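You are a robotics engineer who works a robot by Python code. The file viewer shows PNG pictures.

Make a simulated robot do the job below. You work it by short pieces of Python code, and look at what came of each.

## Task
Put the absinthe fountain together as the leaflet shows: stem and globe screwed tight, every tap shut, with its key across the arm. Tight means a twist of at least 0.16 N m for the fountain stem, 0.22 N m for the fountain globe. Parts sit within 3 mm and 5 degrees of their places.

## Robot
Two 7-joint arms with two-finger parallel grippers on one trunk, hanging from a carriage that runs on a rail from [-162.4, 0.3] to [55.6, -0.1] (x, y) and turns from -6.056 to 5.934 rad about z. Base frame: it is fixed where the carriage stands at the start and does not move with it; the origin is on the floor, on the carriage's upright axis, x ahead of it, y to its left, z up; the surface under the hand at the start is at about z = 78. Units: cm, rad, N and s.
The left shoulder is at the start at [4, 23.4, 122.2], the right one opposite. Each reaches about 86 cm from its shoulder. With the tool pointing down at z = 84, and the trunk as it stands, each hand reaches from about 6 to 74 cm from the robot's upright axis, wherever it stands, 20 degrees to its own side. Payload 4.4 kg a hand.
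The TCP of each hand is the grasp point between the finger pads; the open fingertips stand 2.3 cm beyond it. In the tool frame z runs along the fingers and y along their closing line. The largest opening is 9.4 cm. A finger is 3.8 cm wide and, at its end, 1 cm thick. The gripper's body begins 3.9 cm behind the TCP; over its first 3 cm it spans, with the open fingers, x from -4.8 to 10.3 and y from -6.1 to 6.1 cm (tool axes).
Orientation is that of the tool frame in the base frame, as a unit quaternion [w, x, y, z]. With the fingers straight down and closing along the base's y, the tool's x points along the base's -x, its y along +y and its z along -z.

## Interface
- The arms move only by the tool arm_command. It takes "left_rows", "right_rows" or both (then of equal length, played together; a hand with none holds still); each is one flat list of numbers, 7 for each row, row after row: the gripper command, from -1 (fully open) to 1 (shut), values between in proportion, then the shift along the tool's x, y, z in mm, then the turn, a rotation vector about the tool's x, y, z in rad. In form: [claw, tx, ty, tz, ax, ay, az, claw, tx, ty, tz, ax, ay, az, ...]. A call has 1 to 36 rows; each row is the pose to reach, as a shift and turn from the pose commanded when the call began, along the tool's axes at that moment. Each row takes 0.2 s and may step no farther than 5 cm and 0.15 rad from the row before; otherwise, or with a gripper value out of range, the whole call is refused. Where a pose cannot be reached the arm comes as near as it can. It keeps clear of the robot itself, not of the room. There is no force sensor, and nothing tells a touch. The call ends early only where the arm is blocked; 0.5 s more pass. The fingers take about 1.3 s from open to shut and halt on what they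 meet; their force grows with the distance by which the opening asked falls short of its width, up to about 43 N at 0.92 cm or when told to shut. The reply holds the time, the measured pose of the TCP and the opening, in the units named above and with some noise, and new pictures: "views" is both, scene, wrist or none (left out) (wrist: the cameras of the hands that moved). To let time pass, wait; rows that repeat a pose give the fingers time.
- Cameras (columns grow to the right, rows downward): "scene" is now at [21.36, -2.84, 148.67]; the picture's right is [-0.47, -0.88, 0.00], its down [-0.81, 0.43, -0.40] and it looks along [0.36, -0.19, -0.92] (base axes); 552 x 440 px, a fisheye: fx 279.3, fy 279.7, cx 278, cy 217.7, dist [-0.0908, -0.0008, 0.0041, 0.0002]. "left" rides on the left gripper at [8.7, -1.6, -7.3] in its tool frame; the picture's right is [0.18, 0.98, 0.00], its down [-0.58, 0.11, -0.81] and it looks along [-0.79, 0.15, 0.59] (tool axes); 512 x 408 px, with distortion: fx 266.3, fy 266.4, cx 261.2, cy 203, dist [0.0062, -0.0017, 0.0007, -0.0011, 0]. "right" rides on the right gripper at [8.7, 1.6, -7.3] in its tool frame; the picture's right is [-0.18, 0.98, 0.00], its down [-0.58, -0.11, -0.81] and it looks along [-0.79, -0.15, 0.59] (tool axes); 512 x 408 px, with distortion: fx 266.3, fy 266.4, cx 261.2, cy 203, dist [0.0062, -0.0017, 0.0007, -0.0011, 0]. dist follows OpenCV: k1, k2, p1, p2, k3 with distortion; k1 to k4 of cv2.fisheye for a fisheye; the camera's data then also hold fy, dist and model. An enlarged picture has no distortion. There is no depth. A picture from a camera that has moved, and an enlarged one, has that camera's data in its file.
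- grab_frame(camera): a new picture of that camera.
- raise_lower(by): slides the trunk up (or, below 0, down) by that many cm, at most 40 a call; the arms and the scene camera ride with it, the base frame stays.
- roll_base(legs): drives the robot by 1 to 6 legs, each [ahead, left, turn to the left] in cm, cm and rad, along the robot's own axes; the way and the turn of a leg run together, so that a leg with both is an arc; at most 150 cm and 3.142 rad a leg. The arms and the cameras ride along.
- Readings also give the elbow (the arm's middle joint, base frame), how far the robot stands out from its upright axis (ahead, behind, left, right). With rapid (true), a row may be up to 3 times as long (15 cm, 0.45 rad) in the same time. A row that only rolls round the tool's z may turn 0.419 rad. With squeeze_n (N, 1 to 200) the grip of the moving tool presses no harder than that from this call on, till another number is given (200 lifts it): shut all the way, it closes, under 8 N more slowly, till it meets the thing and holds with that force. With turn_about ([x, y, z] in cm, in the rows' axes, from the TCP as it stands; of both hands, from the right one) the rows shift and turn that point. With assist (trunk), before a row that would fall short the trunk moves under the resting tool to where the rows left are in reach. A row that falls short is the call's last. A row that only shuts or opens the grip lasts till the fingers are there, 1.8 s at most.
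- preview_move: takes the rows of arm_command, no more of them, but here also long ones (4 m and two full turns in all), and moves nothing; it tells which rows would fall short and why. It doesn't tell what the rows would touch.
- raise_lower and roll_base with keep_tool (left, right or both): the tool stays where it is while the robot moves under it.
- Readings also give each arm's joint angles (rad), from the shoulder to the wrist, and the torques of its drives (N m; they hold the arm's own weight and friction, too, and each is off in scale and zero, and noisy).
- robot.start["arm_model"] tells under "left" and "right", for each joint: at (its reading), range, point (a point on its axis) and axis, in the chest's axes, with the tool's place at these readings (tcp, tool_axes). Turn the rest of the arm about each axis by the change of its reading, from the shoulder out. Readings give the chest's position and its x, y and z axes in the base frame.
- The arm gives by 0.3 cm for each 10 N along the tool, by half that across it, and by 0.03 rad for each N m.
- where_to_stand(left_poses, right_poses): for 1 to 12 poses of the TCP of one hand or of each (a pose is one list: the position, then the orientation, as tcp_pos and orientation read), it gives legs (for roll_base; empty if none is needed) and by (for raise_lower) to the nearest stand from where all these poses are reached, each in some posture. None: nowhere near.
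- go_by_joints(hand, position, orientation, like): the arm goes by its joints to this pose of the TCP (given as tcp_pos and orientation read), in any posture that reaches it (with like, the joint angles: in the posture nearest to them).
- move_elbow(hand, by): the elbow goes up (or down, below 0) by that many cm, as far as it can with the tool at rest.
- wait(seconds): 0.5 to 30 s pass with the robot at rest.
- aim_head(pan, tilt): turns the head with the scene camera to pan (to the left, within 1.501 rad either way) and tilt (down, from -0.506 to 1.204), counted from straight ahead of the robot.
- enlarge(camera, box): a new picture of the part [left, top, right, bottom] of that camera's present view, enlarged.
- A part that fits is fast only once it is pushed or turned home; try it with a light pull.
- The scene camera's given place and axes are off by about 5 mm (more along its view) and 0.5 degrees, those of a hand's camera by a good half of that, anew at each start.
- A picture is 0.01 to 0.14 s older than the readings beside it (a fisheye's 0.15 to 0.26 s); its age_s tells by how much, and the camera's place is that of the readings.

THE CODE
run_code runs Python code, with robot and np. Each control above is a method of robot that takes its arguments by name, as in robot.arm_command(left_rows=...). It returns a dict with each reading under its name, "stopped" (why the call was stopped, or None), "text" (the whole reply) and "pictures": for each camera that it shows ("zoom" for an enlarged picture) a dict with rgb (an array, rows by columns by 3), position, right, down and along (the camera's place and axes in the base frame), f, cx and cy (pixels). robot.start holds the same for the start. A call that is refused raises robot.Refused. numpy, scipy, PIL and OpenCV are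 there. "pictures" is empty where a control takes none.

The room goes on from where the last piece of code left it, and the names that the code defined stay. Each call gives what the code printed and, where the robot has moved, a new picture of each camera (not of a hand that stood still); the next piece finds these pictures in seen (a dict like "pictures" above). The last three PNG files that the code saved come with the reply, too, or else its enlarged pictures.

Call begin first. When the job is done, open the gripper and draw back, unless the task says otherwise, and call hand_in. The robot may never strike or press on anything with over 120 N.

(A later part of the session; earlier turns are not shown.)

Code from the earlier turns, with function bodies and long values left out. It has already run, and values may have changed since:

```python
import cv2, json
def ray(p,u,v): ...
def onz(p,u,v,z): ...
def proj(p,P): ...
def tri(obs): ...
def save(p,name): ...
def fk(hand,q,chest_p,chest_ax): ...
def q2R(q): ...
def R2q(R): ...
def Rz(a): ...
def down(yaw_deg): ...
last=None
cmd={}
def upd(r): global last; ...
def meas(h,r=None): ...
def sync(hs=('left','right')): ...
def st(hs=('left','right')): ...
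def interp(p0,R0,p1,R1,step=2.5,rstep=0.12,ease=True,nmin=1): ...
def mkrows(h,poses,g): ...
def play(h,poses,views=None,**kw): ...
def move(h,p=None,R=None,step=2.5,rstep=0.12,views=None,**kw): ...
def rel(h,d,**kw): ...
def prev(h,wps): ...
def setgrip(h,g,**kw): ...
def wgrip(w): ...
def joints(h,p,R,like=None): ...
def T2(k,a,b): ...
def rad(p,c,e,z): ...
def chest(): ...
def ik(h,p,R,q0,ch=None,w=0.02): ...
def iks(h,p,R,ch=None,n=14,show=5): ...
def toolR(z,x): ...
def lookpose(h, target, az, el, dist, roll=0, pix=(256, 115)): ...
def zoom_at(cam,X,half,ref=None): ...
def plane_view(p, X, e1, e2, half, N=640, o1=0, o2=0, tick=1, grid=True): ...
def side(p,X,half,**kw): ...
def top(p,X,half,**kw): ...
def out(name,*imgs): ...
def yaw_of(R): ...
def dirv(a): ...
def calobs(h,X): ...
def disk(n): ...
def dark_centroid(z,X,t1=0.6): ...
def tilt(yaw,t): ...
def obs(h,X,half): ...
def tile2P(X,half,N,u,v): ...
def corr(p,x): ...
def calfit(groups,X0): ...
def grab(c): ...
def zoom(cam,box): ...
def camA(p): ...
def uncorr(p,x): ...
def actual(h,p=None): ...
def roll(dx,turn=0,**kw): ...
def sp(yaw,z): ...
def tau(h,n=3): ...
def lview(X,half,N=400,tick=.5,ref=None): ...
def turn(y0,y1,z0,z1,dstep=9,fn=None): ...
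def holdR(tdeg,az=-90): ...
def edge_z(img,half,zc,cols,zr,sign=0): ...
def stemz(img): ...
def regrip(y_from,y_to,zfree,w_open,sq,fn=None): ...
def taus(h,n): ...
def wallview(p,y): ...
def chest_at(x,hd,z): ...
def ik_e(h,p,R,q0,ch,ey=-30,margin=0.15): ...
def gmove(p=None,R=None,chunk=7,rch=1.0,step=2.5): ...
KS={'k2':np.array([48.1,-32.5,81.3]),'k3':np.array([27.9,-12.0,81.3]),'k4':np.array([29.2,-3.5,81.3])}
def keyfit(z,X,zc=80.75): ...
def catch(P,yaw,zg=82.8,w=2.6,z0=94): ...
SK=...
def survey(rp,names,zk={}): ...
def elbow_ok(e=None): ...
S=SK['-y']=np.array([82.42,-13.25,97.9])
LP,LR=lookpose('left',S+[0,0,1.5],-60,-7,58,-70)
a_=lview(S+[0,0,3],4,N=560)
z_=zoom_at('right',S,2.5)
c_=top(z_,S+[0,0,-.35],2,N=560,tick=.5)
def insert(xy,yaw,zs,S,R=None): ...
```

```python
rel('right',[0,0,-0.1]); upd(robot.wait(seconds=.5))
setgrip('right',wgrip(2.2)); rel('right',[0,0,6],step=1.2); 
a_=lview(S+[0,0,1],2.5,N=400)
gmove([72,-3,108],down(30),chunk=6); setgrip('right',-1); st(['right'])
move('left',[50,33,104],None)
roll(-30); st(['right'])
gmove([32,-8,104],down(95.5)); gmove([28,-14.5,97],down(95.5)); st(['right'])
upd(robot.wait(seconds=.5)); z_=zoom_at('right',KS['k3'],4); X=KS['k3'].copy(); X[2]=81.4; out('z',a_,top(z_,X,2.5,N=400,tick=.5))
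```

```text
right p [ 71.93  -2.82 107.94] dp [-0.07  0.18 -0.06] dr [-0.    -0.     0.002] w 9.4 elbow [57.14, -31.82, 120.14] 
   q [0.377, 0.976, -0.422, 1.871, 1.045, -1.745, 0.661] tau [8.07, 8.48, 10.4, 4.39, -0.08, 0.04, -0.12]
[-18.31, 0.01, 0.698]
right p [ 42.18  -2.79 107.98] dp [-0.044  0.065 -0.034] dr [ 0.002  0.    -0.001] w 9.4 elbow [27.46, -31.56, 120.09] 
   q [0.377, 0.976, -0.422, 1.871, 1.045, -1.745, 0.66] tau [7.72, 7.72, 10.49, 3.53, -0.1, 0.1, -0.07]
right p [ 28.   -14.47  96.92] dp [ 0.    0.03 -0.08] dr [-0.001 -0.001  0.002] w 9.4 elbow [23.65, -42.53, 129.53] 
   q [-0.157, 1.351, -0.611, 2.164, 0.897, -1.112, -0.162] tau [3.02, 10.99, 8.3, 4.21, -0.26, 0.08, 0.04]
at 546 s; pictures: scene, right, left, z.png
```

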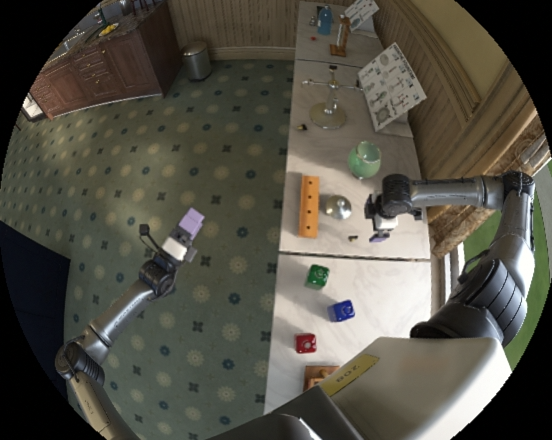

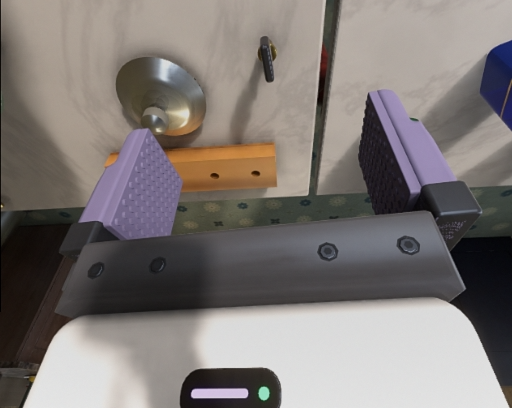

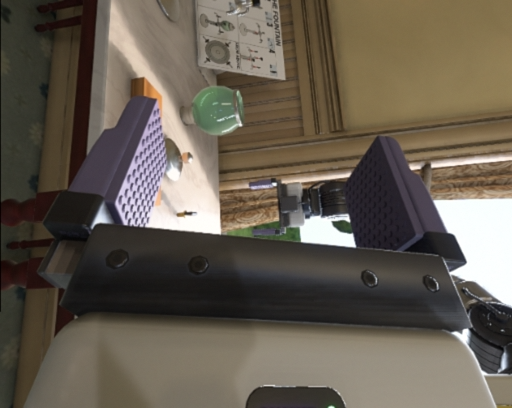

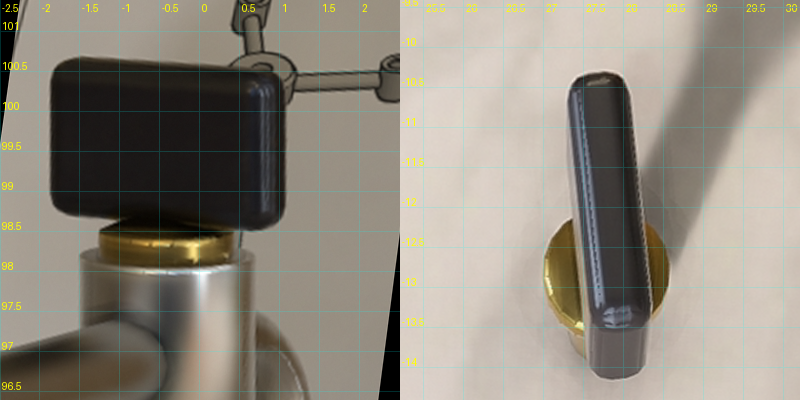

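```python
if catch([27.76,-11.9],95.4) and 0.5<last['right_gripper_width']<0.9:
    gmove([27.76,-11.9,96],None); gmove([36,0,108],down(40)); gmove([40,4,108],down(10)); st(['right'])
    roll(40); st(['right'])
    S=SK['+y']=np.array([82.45,4.8,97.9])
    LP,LR=lookpose('left',S+[0,0,1.5],-60,-7,38,-70); print(LP,ik('left',LP,LR,last['left_joint angles'])[:3])
    move('left',LP,LR); upd(robot.wait(seconds=.5)); LREF=grab('left')
    gmove([S[0],S[1],104.5],down(0)); upd(robot.wait(seconds=.5)); st(['right'])
    a_=lview(S+[0,0,3],4,N=560)
    z_=zoom_at('right',S,2.5); c_=top(z_,S+[0,0,-.35],2,N=560,tick=.5)
    out('z',a_,c_)
```

```text
every row is in reach
right p [ 27.86 -11.67  82.75] dp [ 0.1   0.23 -0.05] dr [-0.     0.003  0.003] w 0.69 elbow [19.81, -38.02, 116.87] 
   q [-0.065, 0.983, -0.737, 1.765, 0.716, -1.063, -0.326] tau [2.32, 8.96, 7.2, 4.22, -0.18, 0.06, -0.09]
right p [ 40.11   4.09 108.04] dp [0.11 0.09 0.04] dr [0.006 0.001 0.002] w 0.69 elbow [29.05, -26.22, 118.79] 
   q [0.532, 0.852, -0.576, 1.855, 1.002, -1.796, 1.127] tau [9.57, 6.25, 9.6, 4.44, -0.11, 0.27, -0.25]
[21.65, 0.11, 0.697]
right p [ 80.05   4.06 108.02] dp [-0.14   0.193 -0.031] dr [0.    0.    0.004] w 0.69 elbow [69.06, -26.24, 118.46] 
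   q [0.531, 0.852, -0.576, 1.854, 1.004, -1.796, 1.126] tau [9.56, 6.26, 9.56, 4.22, -0.18, 0.17, 0.04]
[ 66.52   26.406 102.486] (array([ 0.89 ,  0.347, -1.663,  1.416, -1.949, -0.386,  0.989]), np.float64(1.1476125691131958e-05), np.float64(0.748660700691947))
right p [ 82.44   4.88 104.48] dp [-0.01  0.08 -0.02] dr [-0.004  0.004  0.002] w 0.69 elbow [68.91, -24.51, 117.03] 
   q [0.531, 0.787, -0.585, 1.71, 0.929, -1.745, 1.208] tau [10.41, 6.55, 10.26, 5.16, -0.1, 0.09, -0.13]
at 570 s; pictures: scene, right, left, z.png
```

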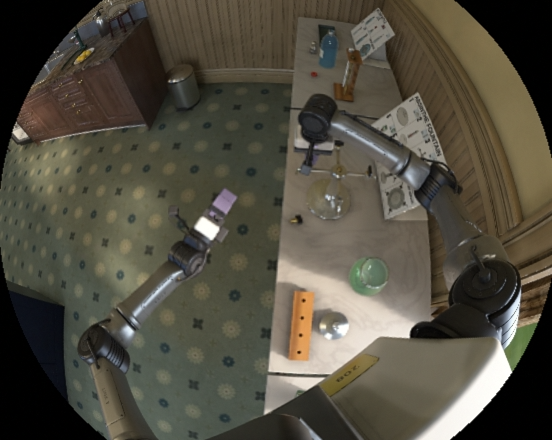

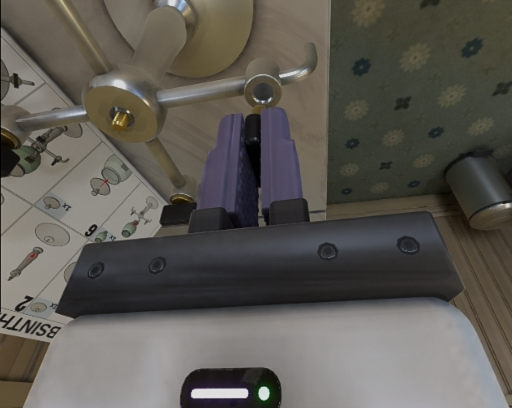

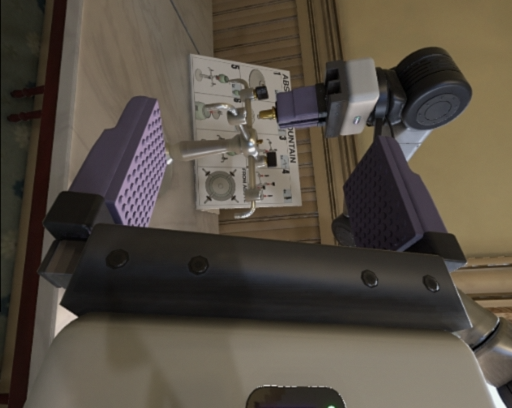

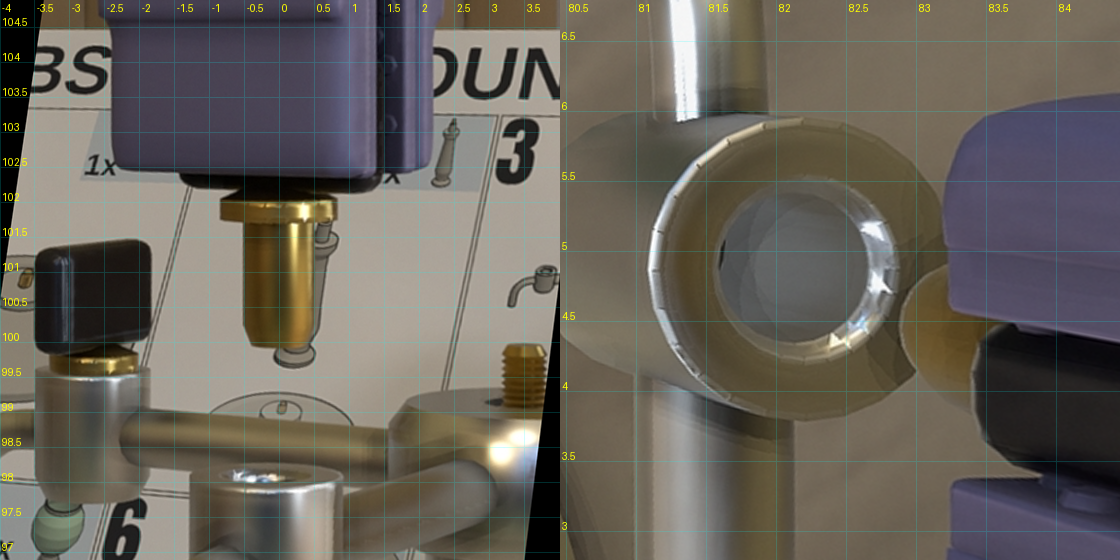

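```python
insert([82.61,4.86],0,(103.0,102.3,101.6,101.0,100.85),S)
```

```text
103.0 [ 82.4    4.91 102.93] [ 9.23  6.51 10.28  5.65 -0.19 -0.02 -0.02]
102.3 [ 82.54   4.97 102.31] [10.63  6.35  9.46  4.82 -0.21  0.1  -0.1 ]
101.6 [ 82.5    4.91 101.54] [10.14  6.26  9.89  5.05 -0.1   0.08 -0.04]
101.0 [ 82.53   4.95 101.02] [ 9.68  6.97  9.33  5.7  -0.13  0.05 -0.09]
100.85 [ 82.47   5.04 100.75] [ 9.89  6.18  9.    5.02 -0.1   0.1  -0.07]
at 578 s; pictures: scene, right, z.png
```

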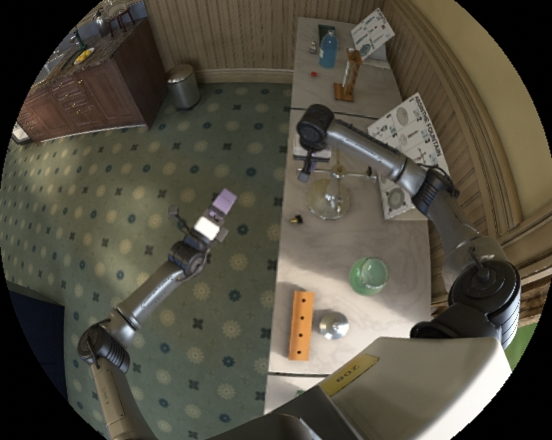

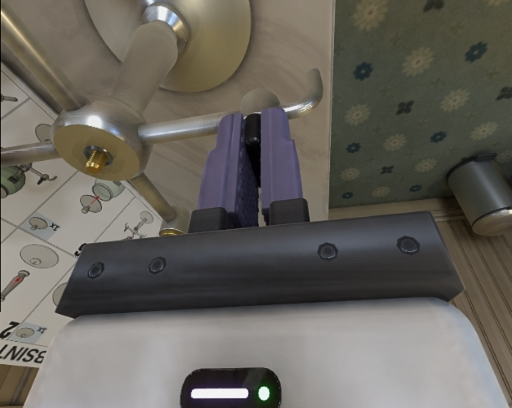

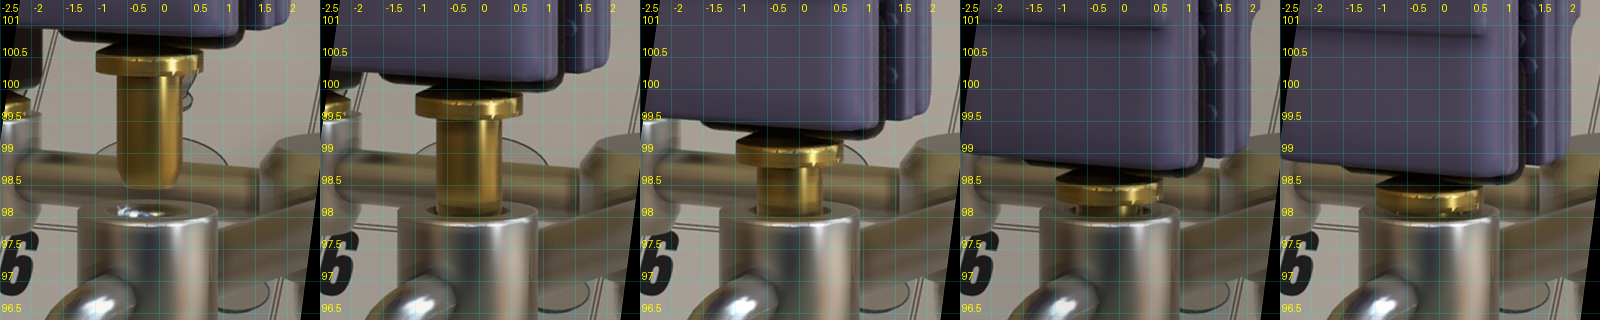

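```python
rel('right',[0,0,-0.08]); upd(robot.wait(seconds=.5))
setgrip('right',wgrip(2.2)); rel('right',[0,0,6],step=1.2); rel('right',[0,0,6]); setgrip('right',-1)
K=np.array([73.4,6.6,78.7])
LP,LR=lookpose('left',K,-25,-14,34,-60); print(LP,ik('left',LP,LR,last['left_joint angles'])[:3])
for x,hd,zc in [(30,0.55,135),(37,0.55,139),(30,0.4,135)]:
    ch=chest_at(x,hd,zc); print('stance',x,hd,zc)
    print(' pick'); iks('left',[73.5,6.3,80.5],down(-70),ch,show=3)
    print(' insert'); iks('left',[71.6,-4.1,99.3],toolR([1,0,-0.1],[0,0,-1]),ch,show=3)
```

```text
[51.916 13.402 83.545] (array([ 0.181,  0.13 , -1.46 ,  1.139, -1.798, -0.912,  0.117]), np.float64(3.56977686041395e-05), np.float64(0.5316630194992223))
stance 30 0.55 135
 pick
1 0.11 [ 0.63 -0.29 -1.3   0.82 -2.59  1.32  2.49] elbow [ 47.  22. 107.] wrist [73.  6. 97.]
0 0.1 [ 0.91 -0.3  -1.9   0.82 -2.    1.09  2.7 ] elbow [ 51.  24. 113.] wrist [73.  6. 97.]
12 0.09 [ 0.58 -0.31 -1.18  0.82  0.43 -1.35 -0.71] elbow [ 46.  20. 107.] wrist [73.  6. 97.]
 insert
2 0.28 [ 0.47 -0.12 -1.62  1.53 -0.96 -1.11  1.47] elbow [ 39.  24. 102.] wrist [ 55.  -4. 101.]
12 0.27 [ 0.29 -0.13 -1.43  1.53 -1.08 -0.93  1.34] elbow [ 35.  21. 100.] wrist [ 55.  -4. 101.]
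0 0.25 [ 0.2  -0.15 -1.33  1.53 -1.14 -0.84  1.28] elbow [32. 19. 99.] wrist [ 55.  -4. 101.]
stance 37 0.55 139
 pick
2 0.25 [ 0.76 -0.16 -1.81  1.04  0.87 -1.14 -0.32] elbow [ 54.  27. 112.] wrist [74.  6. 97.]
12 0.24 [ 0.47 -0.16 -1.31  1.04  0.43 -1.34 -0.59] elbow [ 48.  24. 107.] wrist [73.  6. 97.]
0 0.22 [ 0.41 -0.18 -1.19  1.04  0.32 -1.37 -0.66] elbow [ 46.  22. 106.] wrist [73.  6. 97.]
 insert
12 0.38 [ 0.21 -0.02 -1.53  1.59 -1.21 -1.    1.45] elbow [ 37.  23. 103.] wrist [ 55.  -4. 101.]
2 0.38 [ 0.31 -0.02 -1.64  1.59 -1.14 -1.1   1.5 ] elbow [ 40.  24. 103.] wrist [ 55.  -4. 101.]
0 0.37 [ 0.09 -0.04 -1.4   1.59 -1.3  -0.87  1.4 ] elbow [ 34.  20. 102.] wrist [ 55.  -4. 101.]
stance 30 0.4 135
 pick
12 0.26 [ 0.58 -0.14 -1.18  1.01  0.49 -1.4  -0.58] elbow [ 47.  24. 105.] wrist [73.  6. 97.]
6 0.24 [ 0.53 -0.16 -1.08  1.01  0.4  -1.42 -0.64] elbow [ 46.  23. 104.] wrist [73.  6. 97.]
1 0.19 [ 0.57 -0.14 -1.16  1.01 -2.67  1.4   2.55] elbow [ 47.  24. 105.] wrist [73.  6. 97.]
 insert
2 0.37 [ 0.48 -0.04 -1.57  1.6  -0.96 -1.21  1.48] elbow [ 42.  26. 102.] wrist [ 55.  -4. 101.]
12 0.35 [ 0.3  -0.05 -1.37  1.6  -1.09 -1.03  1.36] elbow [ 37.  23. 100.] wrist [ 55.  -4. 101.]
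0 0.32 [ 0.2  -0.08 -1.26  1.6  -1.15 -0.92  1.29] elbow [34. 21. 99.] wrist [ 55.  -4. 101.]
at 585 s; pictures: scene, right
```

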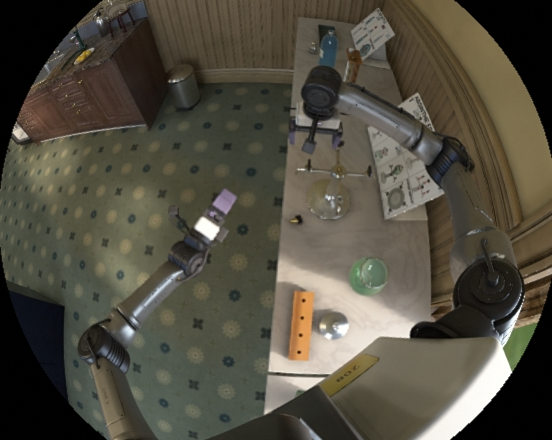

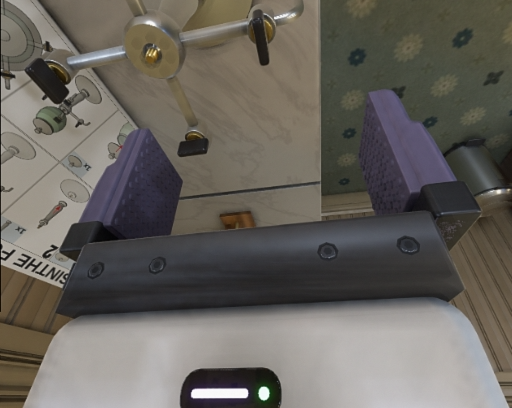

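```python
gmove([73,-2,110],down(90)); upd(robot.wait(seconds=.5)); st(['right'])
rp=grab('right'); z_=zoom_at('right',K,4,rp); a_=top(z_,[73.4,6.6,78.4],3.5,N=560,tick=.5)
z_=zoom_at('right',SK['-x'],3,rp)
LP,LR=lookpose('left',K,-160+140,-14,36,-60); LP,LR=lookpose('left',K,-30,-16,36,-60); print(LP)
move('left',LP+[0,4,8],LR); move('left',LP,LR); upd(robot.wait(seconds=.5)); LREF=grab('left'); st(['left'])
out('z',a_,lview(K,3.5,N=560))
```

```text
right p [ 72.96  -1.98 109.95] dp [-0.04  0.02 -0.05] dr [-0.001 -0.004  0.006] w 9.4 elbow [70.14, -34.36, 127.18] 
   q [0.597, 1.187, -0.862, 2.187, 1.18, -1.573, -0.005] tau [6.4, 7.07, 10.84, 2.86, -0.11, 0.11, -0.05]
[51.084 16.118 84.873]
left p [51.12 16.08 85.01] dp [ 0.036 -0.038  0.137] dr [0. 0. 0.] w 9.42 elbow [10.7, 29.05, 102.98] 
   q [0.141, 0.237, -1.328, 1.297, -1.89, -0.707, 0.106] tau [5.81, -2.99, 3.13, 7.18, -0.4, -0.54, 0.1]
at 594 s; pictures: scene, right, left, z.png
```

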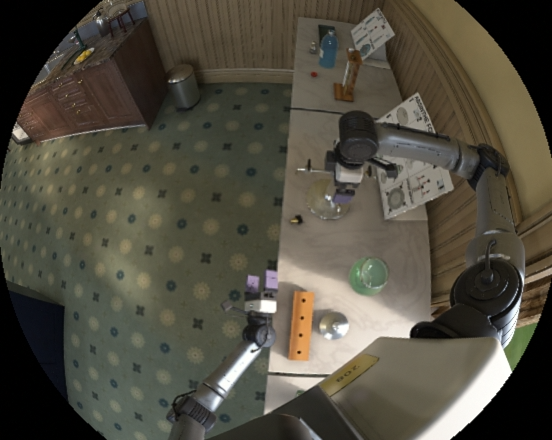

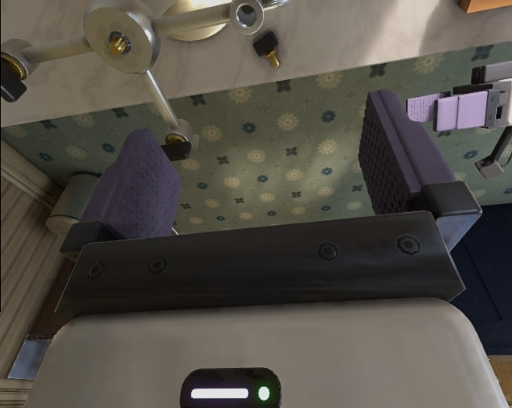

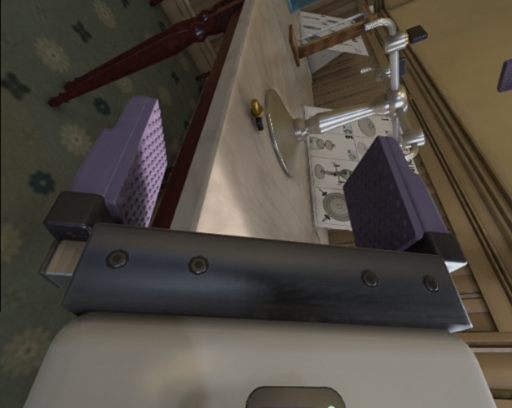

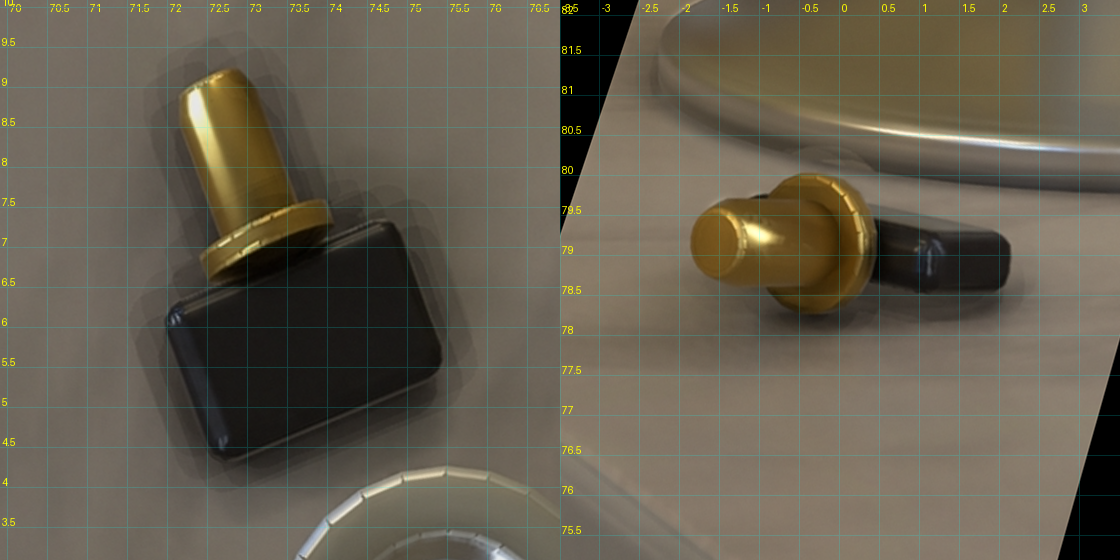

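```python
move('left',[50,24,100],None)
gmove([82,8,116],down(90)); upd(robot.move_elbow(hand='right',by=-3)); st(['right'])
roll(12,turn=-0.12); st()
def lean(yaw,t): return tilt(yaw,t)   # t>0: fingers swing toward the viewing direction, wrist toward the camera side
RP1=lean(-67.1,18); print(RP1)
def tcp_from_corner(C,R,sx=1): return np.array(C,float)-R@np.array([sx*1.9,0,2.3])
PC=np.array([73.7,5.85,78.2]); P1=tcp_from_corner(PC+0.45*dirv(112.9),RP1); print(P1)
o1=iks('left',P1,RP1); print(); iks('left',[64,12,92],RP1);
```

```text
right p [ 81.83   8.12 116.01] dp [-0.17  0.12  0.01] dr [ 0.001 -0.004  0.006] w 9.4 elbow [72.94, -22.0, 122.56] 
   q [0.813, 0.826, -0.705, 1.801, 1.129, -1.902, -0.201] tau [11.6, 4.91, 10.48, 2.88, -0.13, -0.04, 0.07]
[33.87, -0.23, 0.57]
left p [ 64.8   20.37 100.1 ] dp [-0.197  0.144 -0.014] dr [ 0.001 -0.002 -0.003] w 9.42 elbow [20.01, 36.33, 105.11] 
   q [0.082, 0.482, -1.068, 1.913, -1.276, -0.454, -0.562] tau [6.59, 0.17, 4.01, 7.89, -0.24, 0.04, 0.13]
right p [ 94.45   0.75 115.97] dp [-0.038  0.012 -0.038] dr [-0.001  0.    -0.   ] w 9.4 elbow [82.06, -28.03, 122.79] 
   q [0.815, 0.827, -0.705, 1.801, 1.129, -1.902, -0.201] tau [11.5, 5.21, 10.61, 3.14, -0.1, 0.14, -0.12]
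[[-0.37   0.921  0.12 ]
 [ 0.876  0.389 -0.285]
 [-0.309  0.    -0.951]]
[73.951  5.255 80.975]
12 0.23 [ 0.48 -0.17 -1.22  0.95  0.63 -1.06 -0.75] elbow [ 45.  24. 108.] wrist [72. 10. 96.]
2 0.2 [ 0.9  -0.2  -2.07  0.95 -1.85  0.67  2.75] elbow [ 53.  28. 116.] wrist [72. 10. 96.]
6 0.2 [ 0.41 -0.2  -1.06  0.95  0.5  -1.11 -0.84] elbow [ 43.  22. 107.] wrist [72. 10. 96.]
1 0.19 [ 0.39 -0.22 -1.02  0.95 -2.67  1.12  2.28] elbow [ 43.  21. 107.] wrist [72. 10. 96.]
13 0.18 [ 0.38 -0.22 -1.01  0.95  0.46 -1.13 -0.87] elbow [ 43.  21. 107.] wrist [72. 10. 96.]

13 0.68 [ 0.61  0.27 -1.43  1.76  0.75 -1.29 -0.36] elbow [ 39.  39. 109.] wrist [ 62.  17. 107.]
12 0.66 [ 0.52  0.26 -1.32  1.76  0.7  -1.35 -0.43] elbow [ 37.  38. 108.] wrist [ 62.  17. 107.]
6 0.62 [ 0.47  0.24 -1.26  1.76  0.67 -1.39 -0.48] elbow [ 36.  37. 107.] wrist [ 62.  17. 107.]
9 0.53 [ 0.35  0.2  -1.11  1.76  0.58 -1.47 -0.59] elbow [ 34.  33. 105.] wrist [ 62.  17. 107.]
5 0.46 [ 0.24  0.13 -0.98  1.76  0.49 -1.54 -0.71] elbow [ 32.  30. 104.] wrist [ 62.  17. 107.]
at 603 s; pictures: scene, right, left
```

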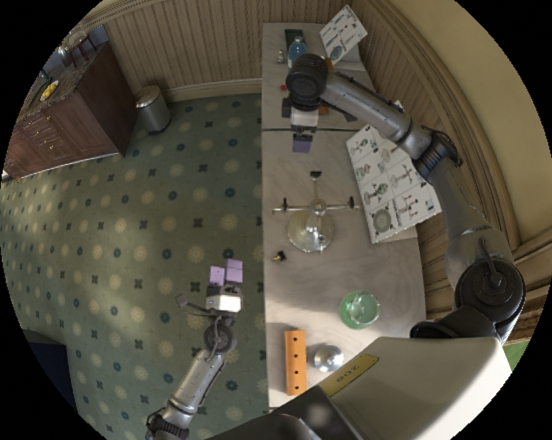

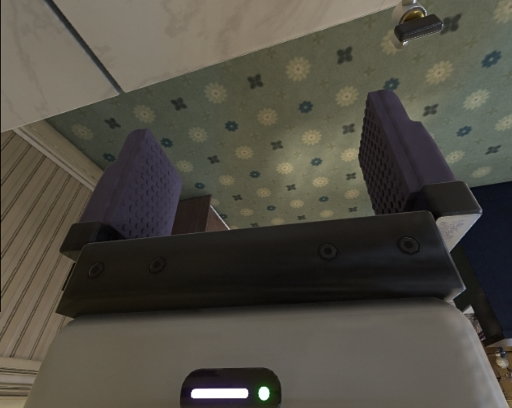

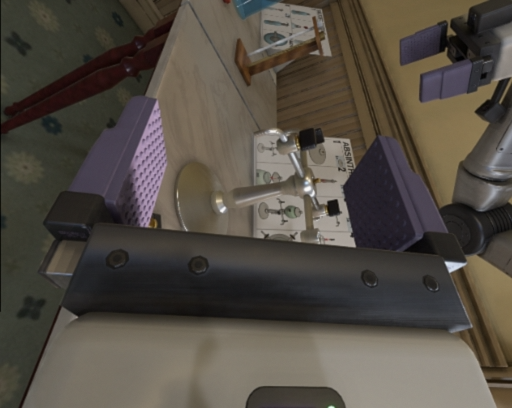

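```python
move('left',[54,28,102],None)
q,e,m,pts=ik('left',np.array([55,27,98.]),RP1,[0.61,0.27,-1.43,1.76,0.75,-1.29,-0.36]); print(q,e,m)
joints('left',[55,27,98],RP1,q); st(['left'])
setgrip('left',wgrip(5.0))
move('left',[63,12,86],RP1); move('left',P1+[-3,3,3],RP1,step=1.5); move('left',P1+[0,0,2.5],RP1,step=1); upd(robot.wait(seconds=.5)); st(['left'])
lp=grab('left'); z_=zoom_at('left',K,4,lp); out('z',top(z_,[73.4,6.6,78.6],3.5,N=560,tick=.5), zoom('scene',[255,190,345,280])['rgb'][:552].repeat(1,0) if False else cv2.resize(zoom('scene',[245,190,345,290])['rgb'],(560,560)))
```

```text
[ 0.645  0.755 -1.334  2.121  0.936 -1.259 -0.476] 1.2225590883405563e-05 0.39270666521747755
left p [54.83 26.96 97.95] dp [-0.17 -0.04 -0.05] dr [ 0.004 -0.002  0.003] w 9.42 elbow [26.96, 51.11, 116.38] 
   q [0.632, 0.752, -1.318, 2.126, 0.927, -1.272, -0.478] tau [11.95, 4.75, 6.79, 5.73, 0.21, 0.23, 0.17]
left p [73.94  5.35 83.42] dp [-0.011  0.095 -0.055] dr [0.001 0.    0.002] w 4.97 elbow [46.0, 27.0, 109.34] 
   q [0.595, -0.112, -1.408, 1.065, 0.768, -1.058, -0.59] tau [13.99, -9.81, 5.18, 6.0, 0.25, 0.19, 0.19]
at 618 s; pictures: scene, left, z.png
```

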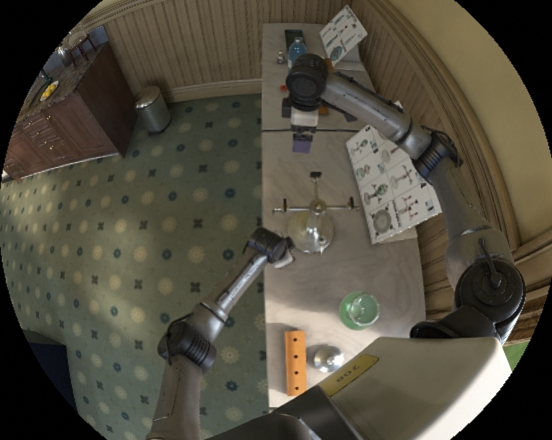

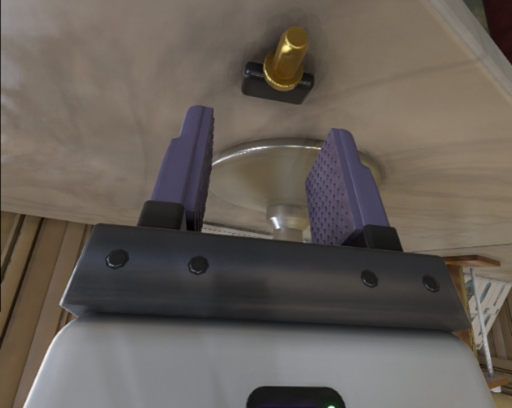

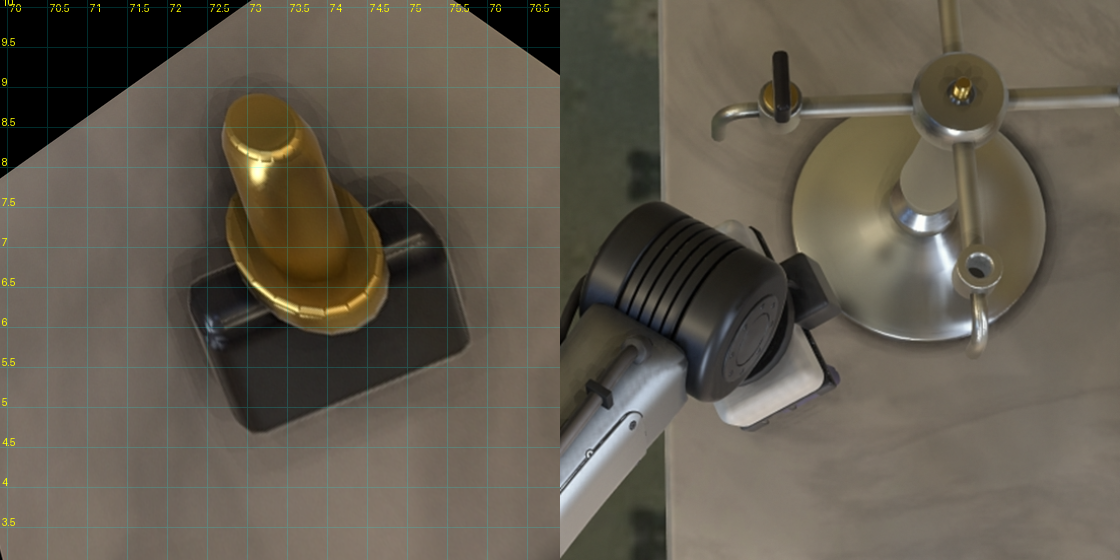

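```python
P1b=P1+0.1*dirv(23)
move('left',P1b+[0,0,.8],RP1,step=.8); move('left',P1b,RP1,step=.4); st(['left'])
setgrip('left',wgrip(3.7)); setgrip('left',1,squeeze_n=18); upd(robot.wait(seconds=.6)); st(['left'])
a_=grab('left')['rgb']
rel('left',[0,0,1.5],step=.5); st(['left'])
out('z',a_,grab('left')['rgb'])
```

```text
left p [74.03  5.31 80.88] dp [-0.014  0.016 -0.095] dr [-0.002 -0.     0.002] w 4.97 elbow [46.34, 25.55, 108.98] 
   q [0.576, -0.148, -1.408, 0.944, 0.778, -0.988, -0.653] tau [14.49, -9.46, 4.78, 6.31, 0.17, 0.17, 0.12]
left p [74.03  5.32 80.88] dp [-0.014  0.026 -0.095] dr [-0.002 -0.     0.002] w 3.12 elbow [46.34, 25.55, 108.98] 
   q [0.578, -0.148, -1.408, 0.942, 0.778, -0.988, -0.653] tau [14.01, -9.92, 4.68, 6.21, 0.25, 0.2, 0.11]
left p [74.06  5.42 82.42] dp [ 0.016  0.126 -0.055] dr [-0.002 -0.     0.002] w 3.12 elbow [45.98, 26.68, 109.07] 
   q [0.585, -0.124, -1.407, 1.019, 0.768, -1.031, -0.616] tau [14.05, -8.85, 5.06, 6.41, 0.23, 0.2, 0.21]
at 624 s; pictures: scene, left, z.png
```

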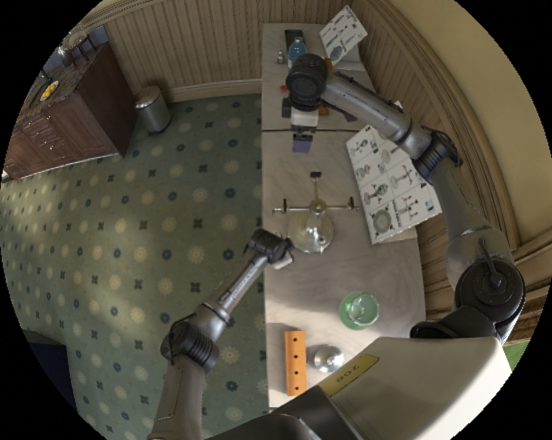

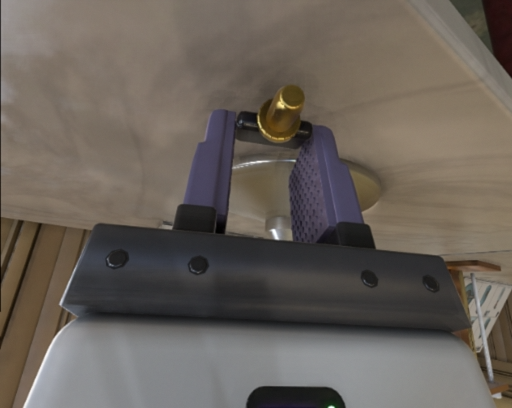

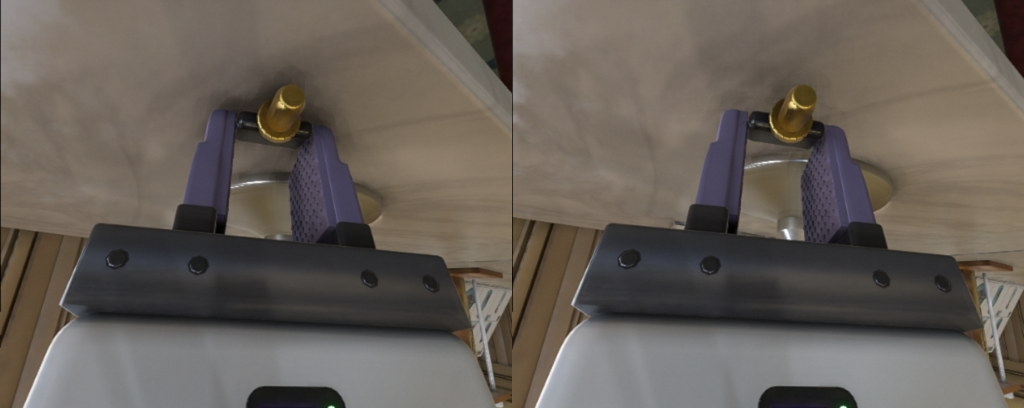

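```python
zl=P1b[2]
move('left',[68,6,zl+2.5],RP1,step=1.5); move('left',[58,4,zl+3],RP1,step=2)
poses=[(np.array([58,4,zl+3]),lean(-67.1-112.9*i/18,18)) for i in range(1,19)]
pv=robot.preview_move(left_rows=mkrows('left',poses,1))['text']; print(pv)
if 'every row' in pv:
    play('left',poses); st(['left'])
    RL=lean(-180,18)
    move('left',[58,4,zl+0.8],RL,step=.8); move('left',[58,4,zl+0.05],RL,step=.3); upd(robot.wait(seconds=.5)); st(['left'])
```

```text
every row is in reach
left p [57.96  3.95 83.93] dp [-0.04  -0.05  -0.045] dr [-0.001 -0.001  0.004] w 3.12 elbow [49.43, 30.74, 112.99] 
   q [0.808, -0.087, -1.97, 1.37, 1.129, -1.333, -2.042] tau [12.87, -7.82, 6.7, 4.64, 0.32, -0.01, 0.18]
left p [57.99  4.05 81.07] dp [-0.01   0.05   0.045] dr [-0.001  0.001  0.004] w 3.12 elbow [48.98, 29.03, 111.87] 
   q [0.763, -0.11, -1.984, 1.262, 1.115, -1.286, -2.098] tau [12.7, -7.91, 6.49, 4.48, 0.35, -0.14, 0.18]
at 635 s; pictures: scene, left
```

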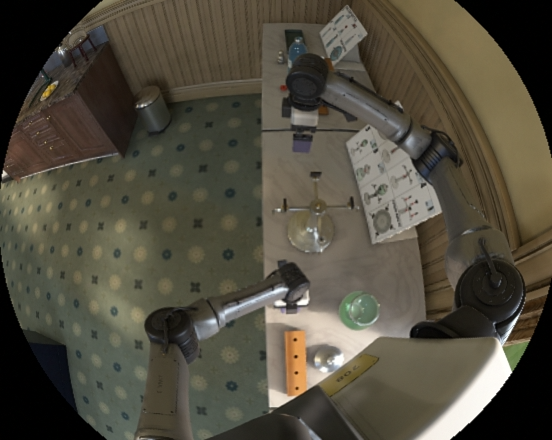

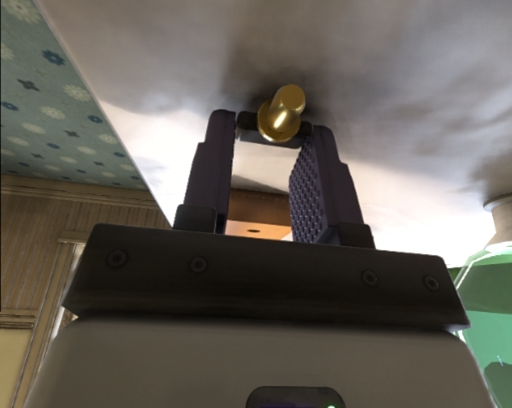

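```python
setgrip('left',wgrip(5.0)); rel('left',[0,0,4],step=1); move('left',[56,5,90],RL)
R2=lean(180,-45); print(R2)
PC=np.array([58.65,4.0,78.17]); P2=tcp_from_corner(PC,R2,-1); print(P2)
prev('left',[([55,5,90],R2),(P2,R2)])
if move('left',[55,5,90],R2):
    move('left',P2+[0,0,3.5],R2,step=1.5); upd(robot.wait(seconds=.5)); st(['left'])
    lp=grab('left'); z_=zoom_at('left',[59.5,4,78.6],4,lp); out('z',top(z_,[59.5,4,78.7],3.5,N=560,tick=.5))
```

```text
[[ 0.707 -0.     0.707]
 [-0.    -1.    -0.   ]
 [ 0.707  0.    -0.707]]
[58.367  4.    81.14 ]
every row is in reach
left p [58.28  4.09 84.59] dp [-0.087  0.09  -0.05 ] dr [-0.001 -0.    -0.003] w 5.02 elbow [44.66, 33.68, 110.11] 
   q [0.719, 0.038, -2.225, 1.663, -0.253, -1.307, -1.321] tau [9.97, -5.26, 5.8, 5.77, -0.59, -0.19, 0.21]
at 644 s; pictures: scene, left, z.png
```

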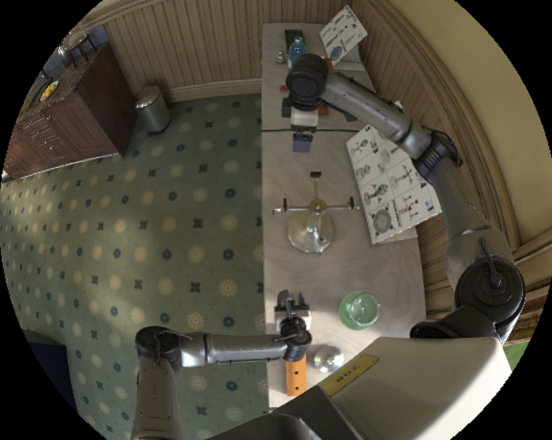

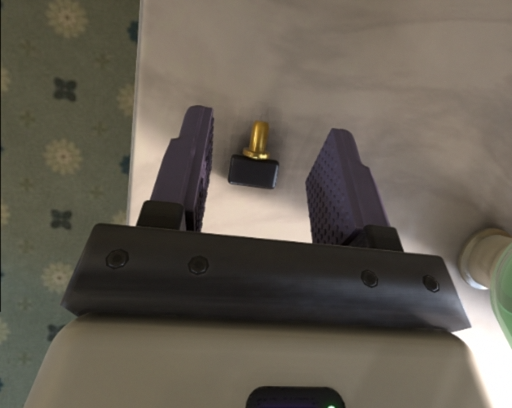

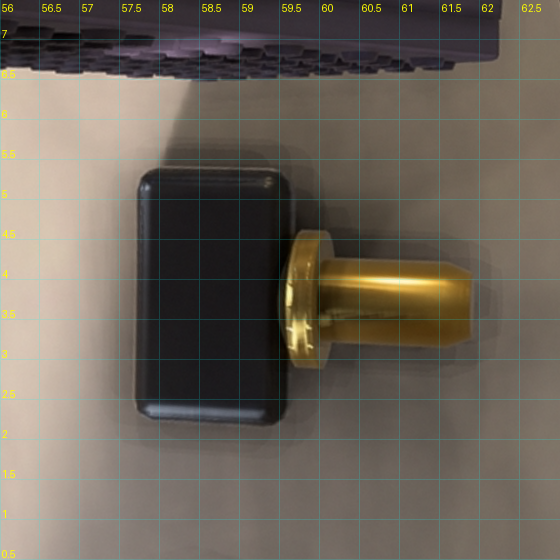

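```python
move('left',P2+[0,0,.8],R2,step=.9); move('left',P2,R2,step=.4); st(['left'])
setgrip('left',wgrip(3.7)); setgrip('left',1,squeeze_n=20); upd(robot.wait(seconds=.6)); st(['left'])
a_=grab('left')['rgb']
rel('left',[0,0,2],step=.5); b_=grab('left')['rgb']
move('left',[55,5,100],R2,step=2); st(['left'])
for sg in (1,-1):
    poses=[(cmd['left'][0],R2@Rz(sg*np.radians(170)*i/10)) for i in range(1,11)]
    print(sg,robot.preview_move(left_rows=mkrows('left',poses,1))['text'])
out('z',a_,b_)
```

```text
left p [58.37  4.01 80.98] dp [ 0.003  0.01  -0.16 ] dr [-0.003 -0.    -0.003] w 5.02 elbow [42.98, 32.54, 108.33] 
   q [0.644, 0.04, -2.201, 1.532, -0.314, -1.218, -1.318] tau [8.93, -6.44, 4.95, 6.08, -0.59, -0.12, 0.18]
left p [58.37  4.01 80.98] dp [ 0.003  0.01  -0.16 ] dr [-0.003 -0.    -0.003] w 3.07 elbow [42.83, 32.36, 108.39] 
   q [0.644, 0.04, -2.201, 1.532, -0.314, -1.218, -1.318] tau [9.12, -5.68, 5.35, 5.61, -0.57, -0.2, 0.15]
left p [ 55.02   5.16 100.06] dp [0.02 0.16 0.06] dr [-0.002  0.001 -0.001] w 3.07 elbow [44.95, 37.86, 112.51] 
   q [0.803, 0.133, -2.086, 2.197, -0.168, -1.681, -1.532] tau [10.15, -3.3, 6.16, 6.46, -0.72, -0.05, 0.16]
1 left hand would fall short: row 9, 10 (row 9: joint 2, 3, 7 at its end (1 is at the shoulder); short by 0.2 cm and 0.297 rad; another posture of the arm reaches the last pose; with assist the robot looks for a place from which the rows are in reach)
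-1 every row is in reach
at 653 s; pictures: scene, left, z.png
```

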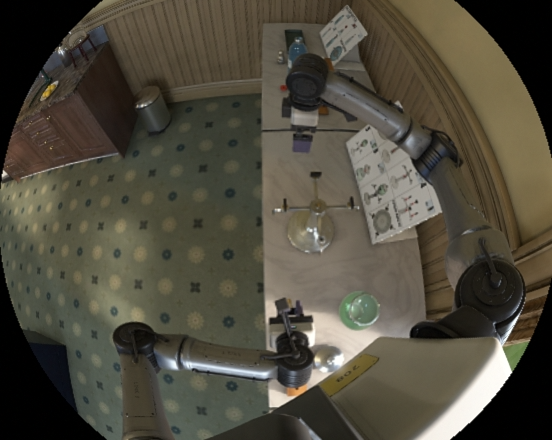

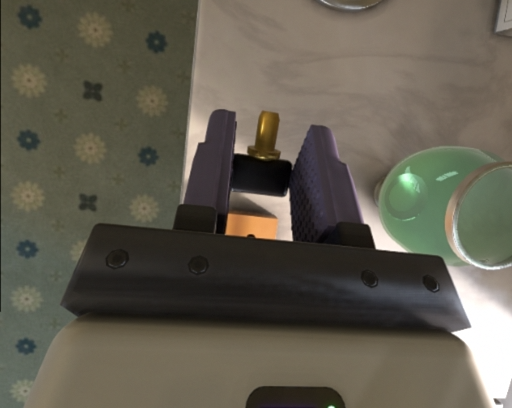

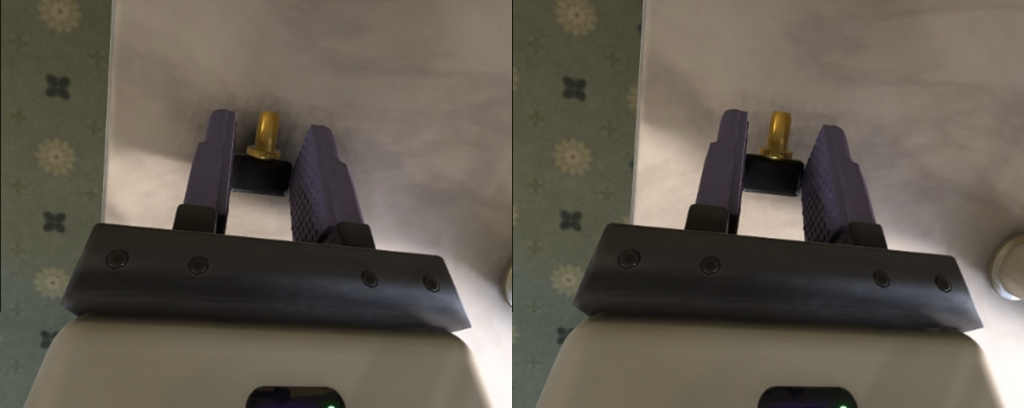

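```python
move('left',[58,6,104],R2)
play('left',[(cmd['left'][0],R2@Rz(-np.pi*i/20)) for i in range(1,21)])
def R3f(D): D=np.radians(D); return toolR([np.cos(D),0,-np.sin(D)],[0,0,-1])
R3=R3f(34); move('left',[61,2,105],R3); st(['left'])
gmove([90,10,113],down(160)); gmove([85,11,111],down(232)); st(['right'])
S=SK['-x']=np.array([73.45,-4.15,97.9])
move('left',[66,-4.15,104],R3,step=1.5); move('left',[71.07,-4.15,103.1],R3,step=1); upd(robot.wait(seconds=.5)); st(['left'])
RREF=grab('right'); LREF=grab('left'); print(proj(RREF,S),proj(LREF,S))
def rview(X,half,N=400,tick=.5):
    X=np.array(X,float); z=zoom_at('right',X,half,RREF); z.update({k:RREF[k] for k in('position','right','down','along')}); return side(z,X,half,N=N,tick=tick)
out('z',rview(S+[0,0,2],4,N=560),lview(S+[0,0,2],4,N=560))
```

```text
left p [ 60.97   2.22 105.01] dp [-0.03  0.22  0.01] dr [0.002 0.005 0.005] w 3.07 elbow [21.16, 17.23, 102.28] 
   q [-0.171, 0.028, -1.164, 2.135, -0.623, -1.169, 0.497] tau [1.45, -7.21, -0.57, 8.82, -0.16, 0.72, 0.17]
right p [ 84.98  10.99 111.05] dp [-0.02 -0.01  0.05] dr [0.002 0.005 0.002] w 9.4 elbow [84.6, -21.44, 125.2] 
   q [1.047, 0.709, -1.229, 1.868, 1.197, -1.665, -2.403] tau [12.8, 2.02, 11.6, 2.9, -0.09, 0.07, -0.03]
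left p [ 71.11  -3.99 103.29] dp [0.04 0.16 0.19] dr [0.002 0.005 0.005] w 3.07 elbow [36.2, 18.67, 103.77] 
   q [0.195, -0.154, -1.342, 1.74, -0.534, -1.239, 0.819] tau [5.87, -12.37, 2.4, 8.4, -0.55, 0.54, 0.12]
[[290.308 199.768]] [[271.524  62.334]]
side view: e1 [-0.754  0.657  0.   ] cam [ 91.638  16.737 118.286] X [73.45 -4.15 99.9 ]
at 674 s; pictures: scene, right, left, z.png
```

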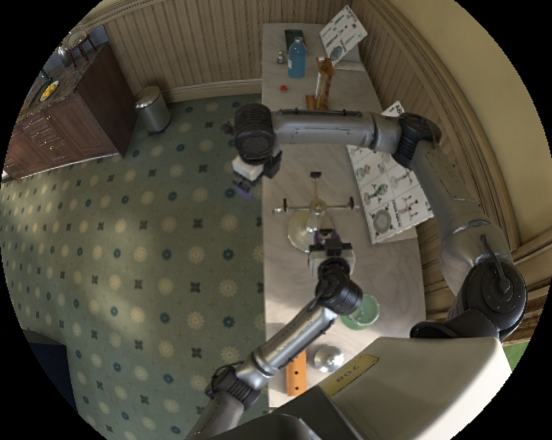

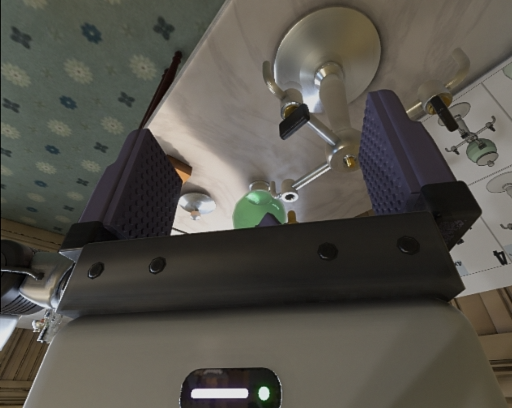

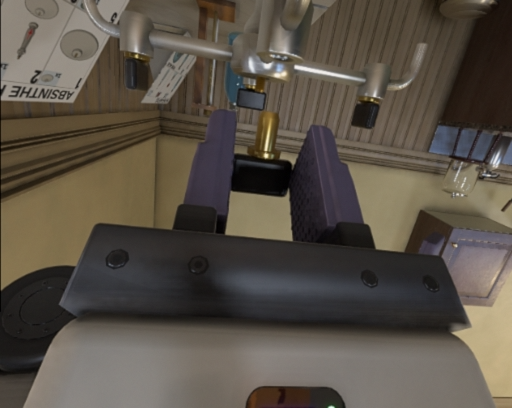

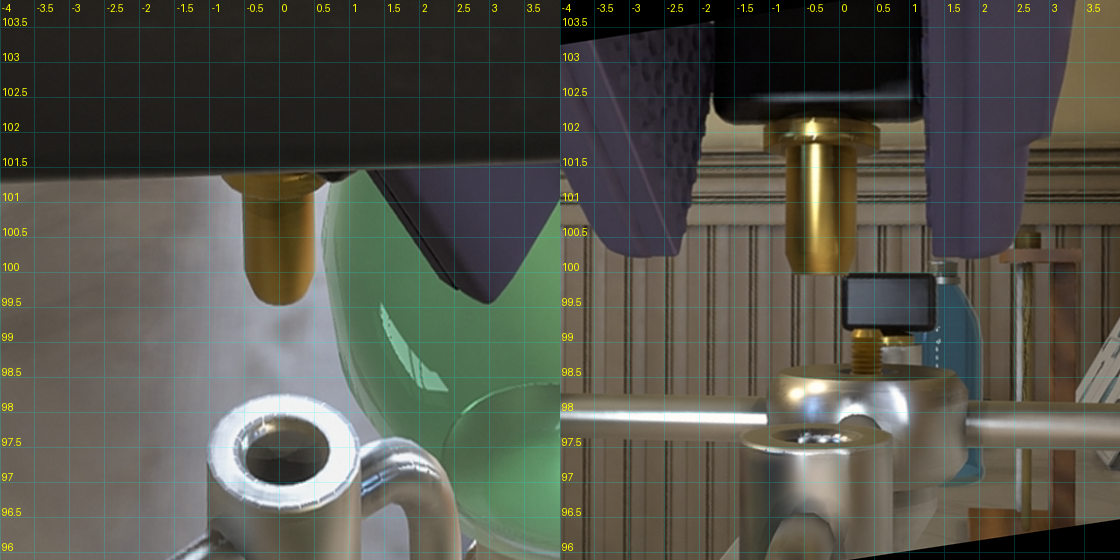

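```python
ims=[]
for z in (101.0,100.3,99.6,99.1,98.95):
    move('left',[71.03,-4.09,z],R3,step=.5); t=tau('left',1); p=meas('left')[0]; print(z,p,t); ims.append(rview(S+[0,0,1],2.5,N=320))
    if p[2]-z>0.45: break
LREF=grab('left')
out('z',*ims); out('z2',lview(S+[0,0,1],3,N=480))
```

```text
101.0 [ 71.09  -4.07 100.9 ] [  6.37 -12.35   2.53   8.62  -0.43   0.56   0.18]
side view: e1 [-0.754  0.657  0.   ] cam [ 91.638  16.737 118.286] X [73.45 -4.15 98.9 ]
100.3 [ 71.    -4.14 100.24] [  6.22 -12.52   1.86   8.66  -0.48   0.52   0.12]
side view: e1 [-0.754  0.657  0.   ] cam [ 91.638  16.737 118.286] X [73.45 -4.15 98.9 ]
99.6 [71.03 -3.98 99.42] [  6.06 -12.41   1.82   8.84  -0.5    0.48   0.18]
side view: e1 [-0.754  0.657  0.   ] cam [ 91.638  16.737 118.286] X [73.45 -4.15 98.9 ]
99.1 [71.06 -4.05 99.08] [  5.56 -11.84   2.21   8.09  -0.56   0.59   0.18]
side view: e1 [-0.754  0.657  0.   ] cam [ 91.638  16.737 118.286] X [73.45 -4.15 98.9 ]
98.95 [71.05 -4.04 98.97] [  5.87 -11.23   2.23   7.46  -0.27   0.36   0.19]
side view: e1 [-0.754  0.657  0.   ] cam [ 91.638  16.737 118.286] X [73.45 -4.15 98.9 ]
at 682 s; pictures: scene, left, z.png, z2.png
```

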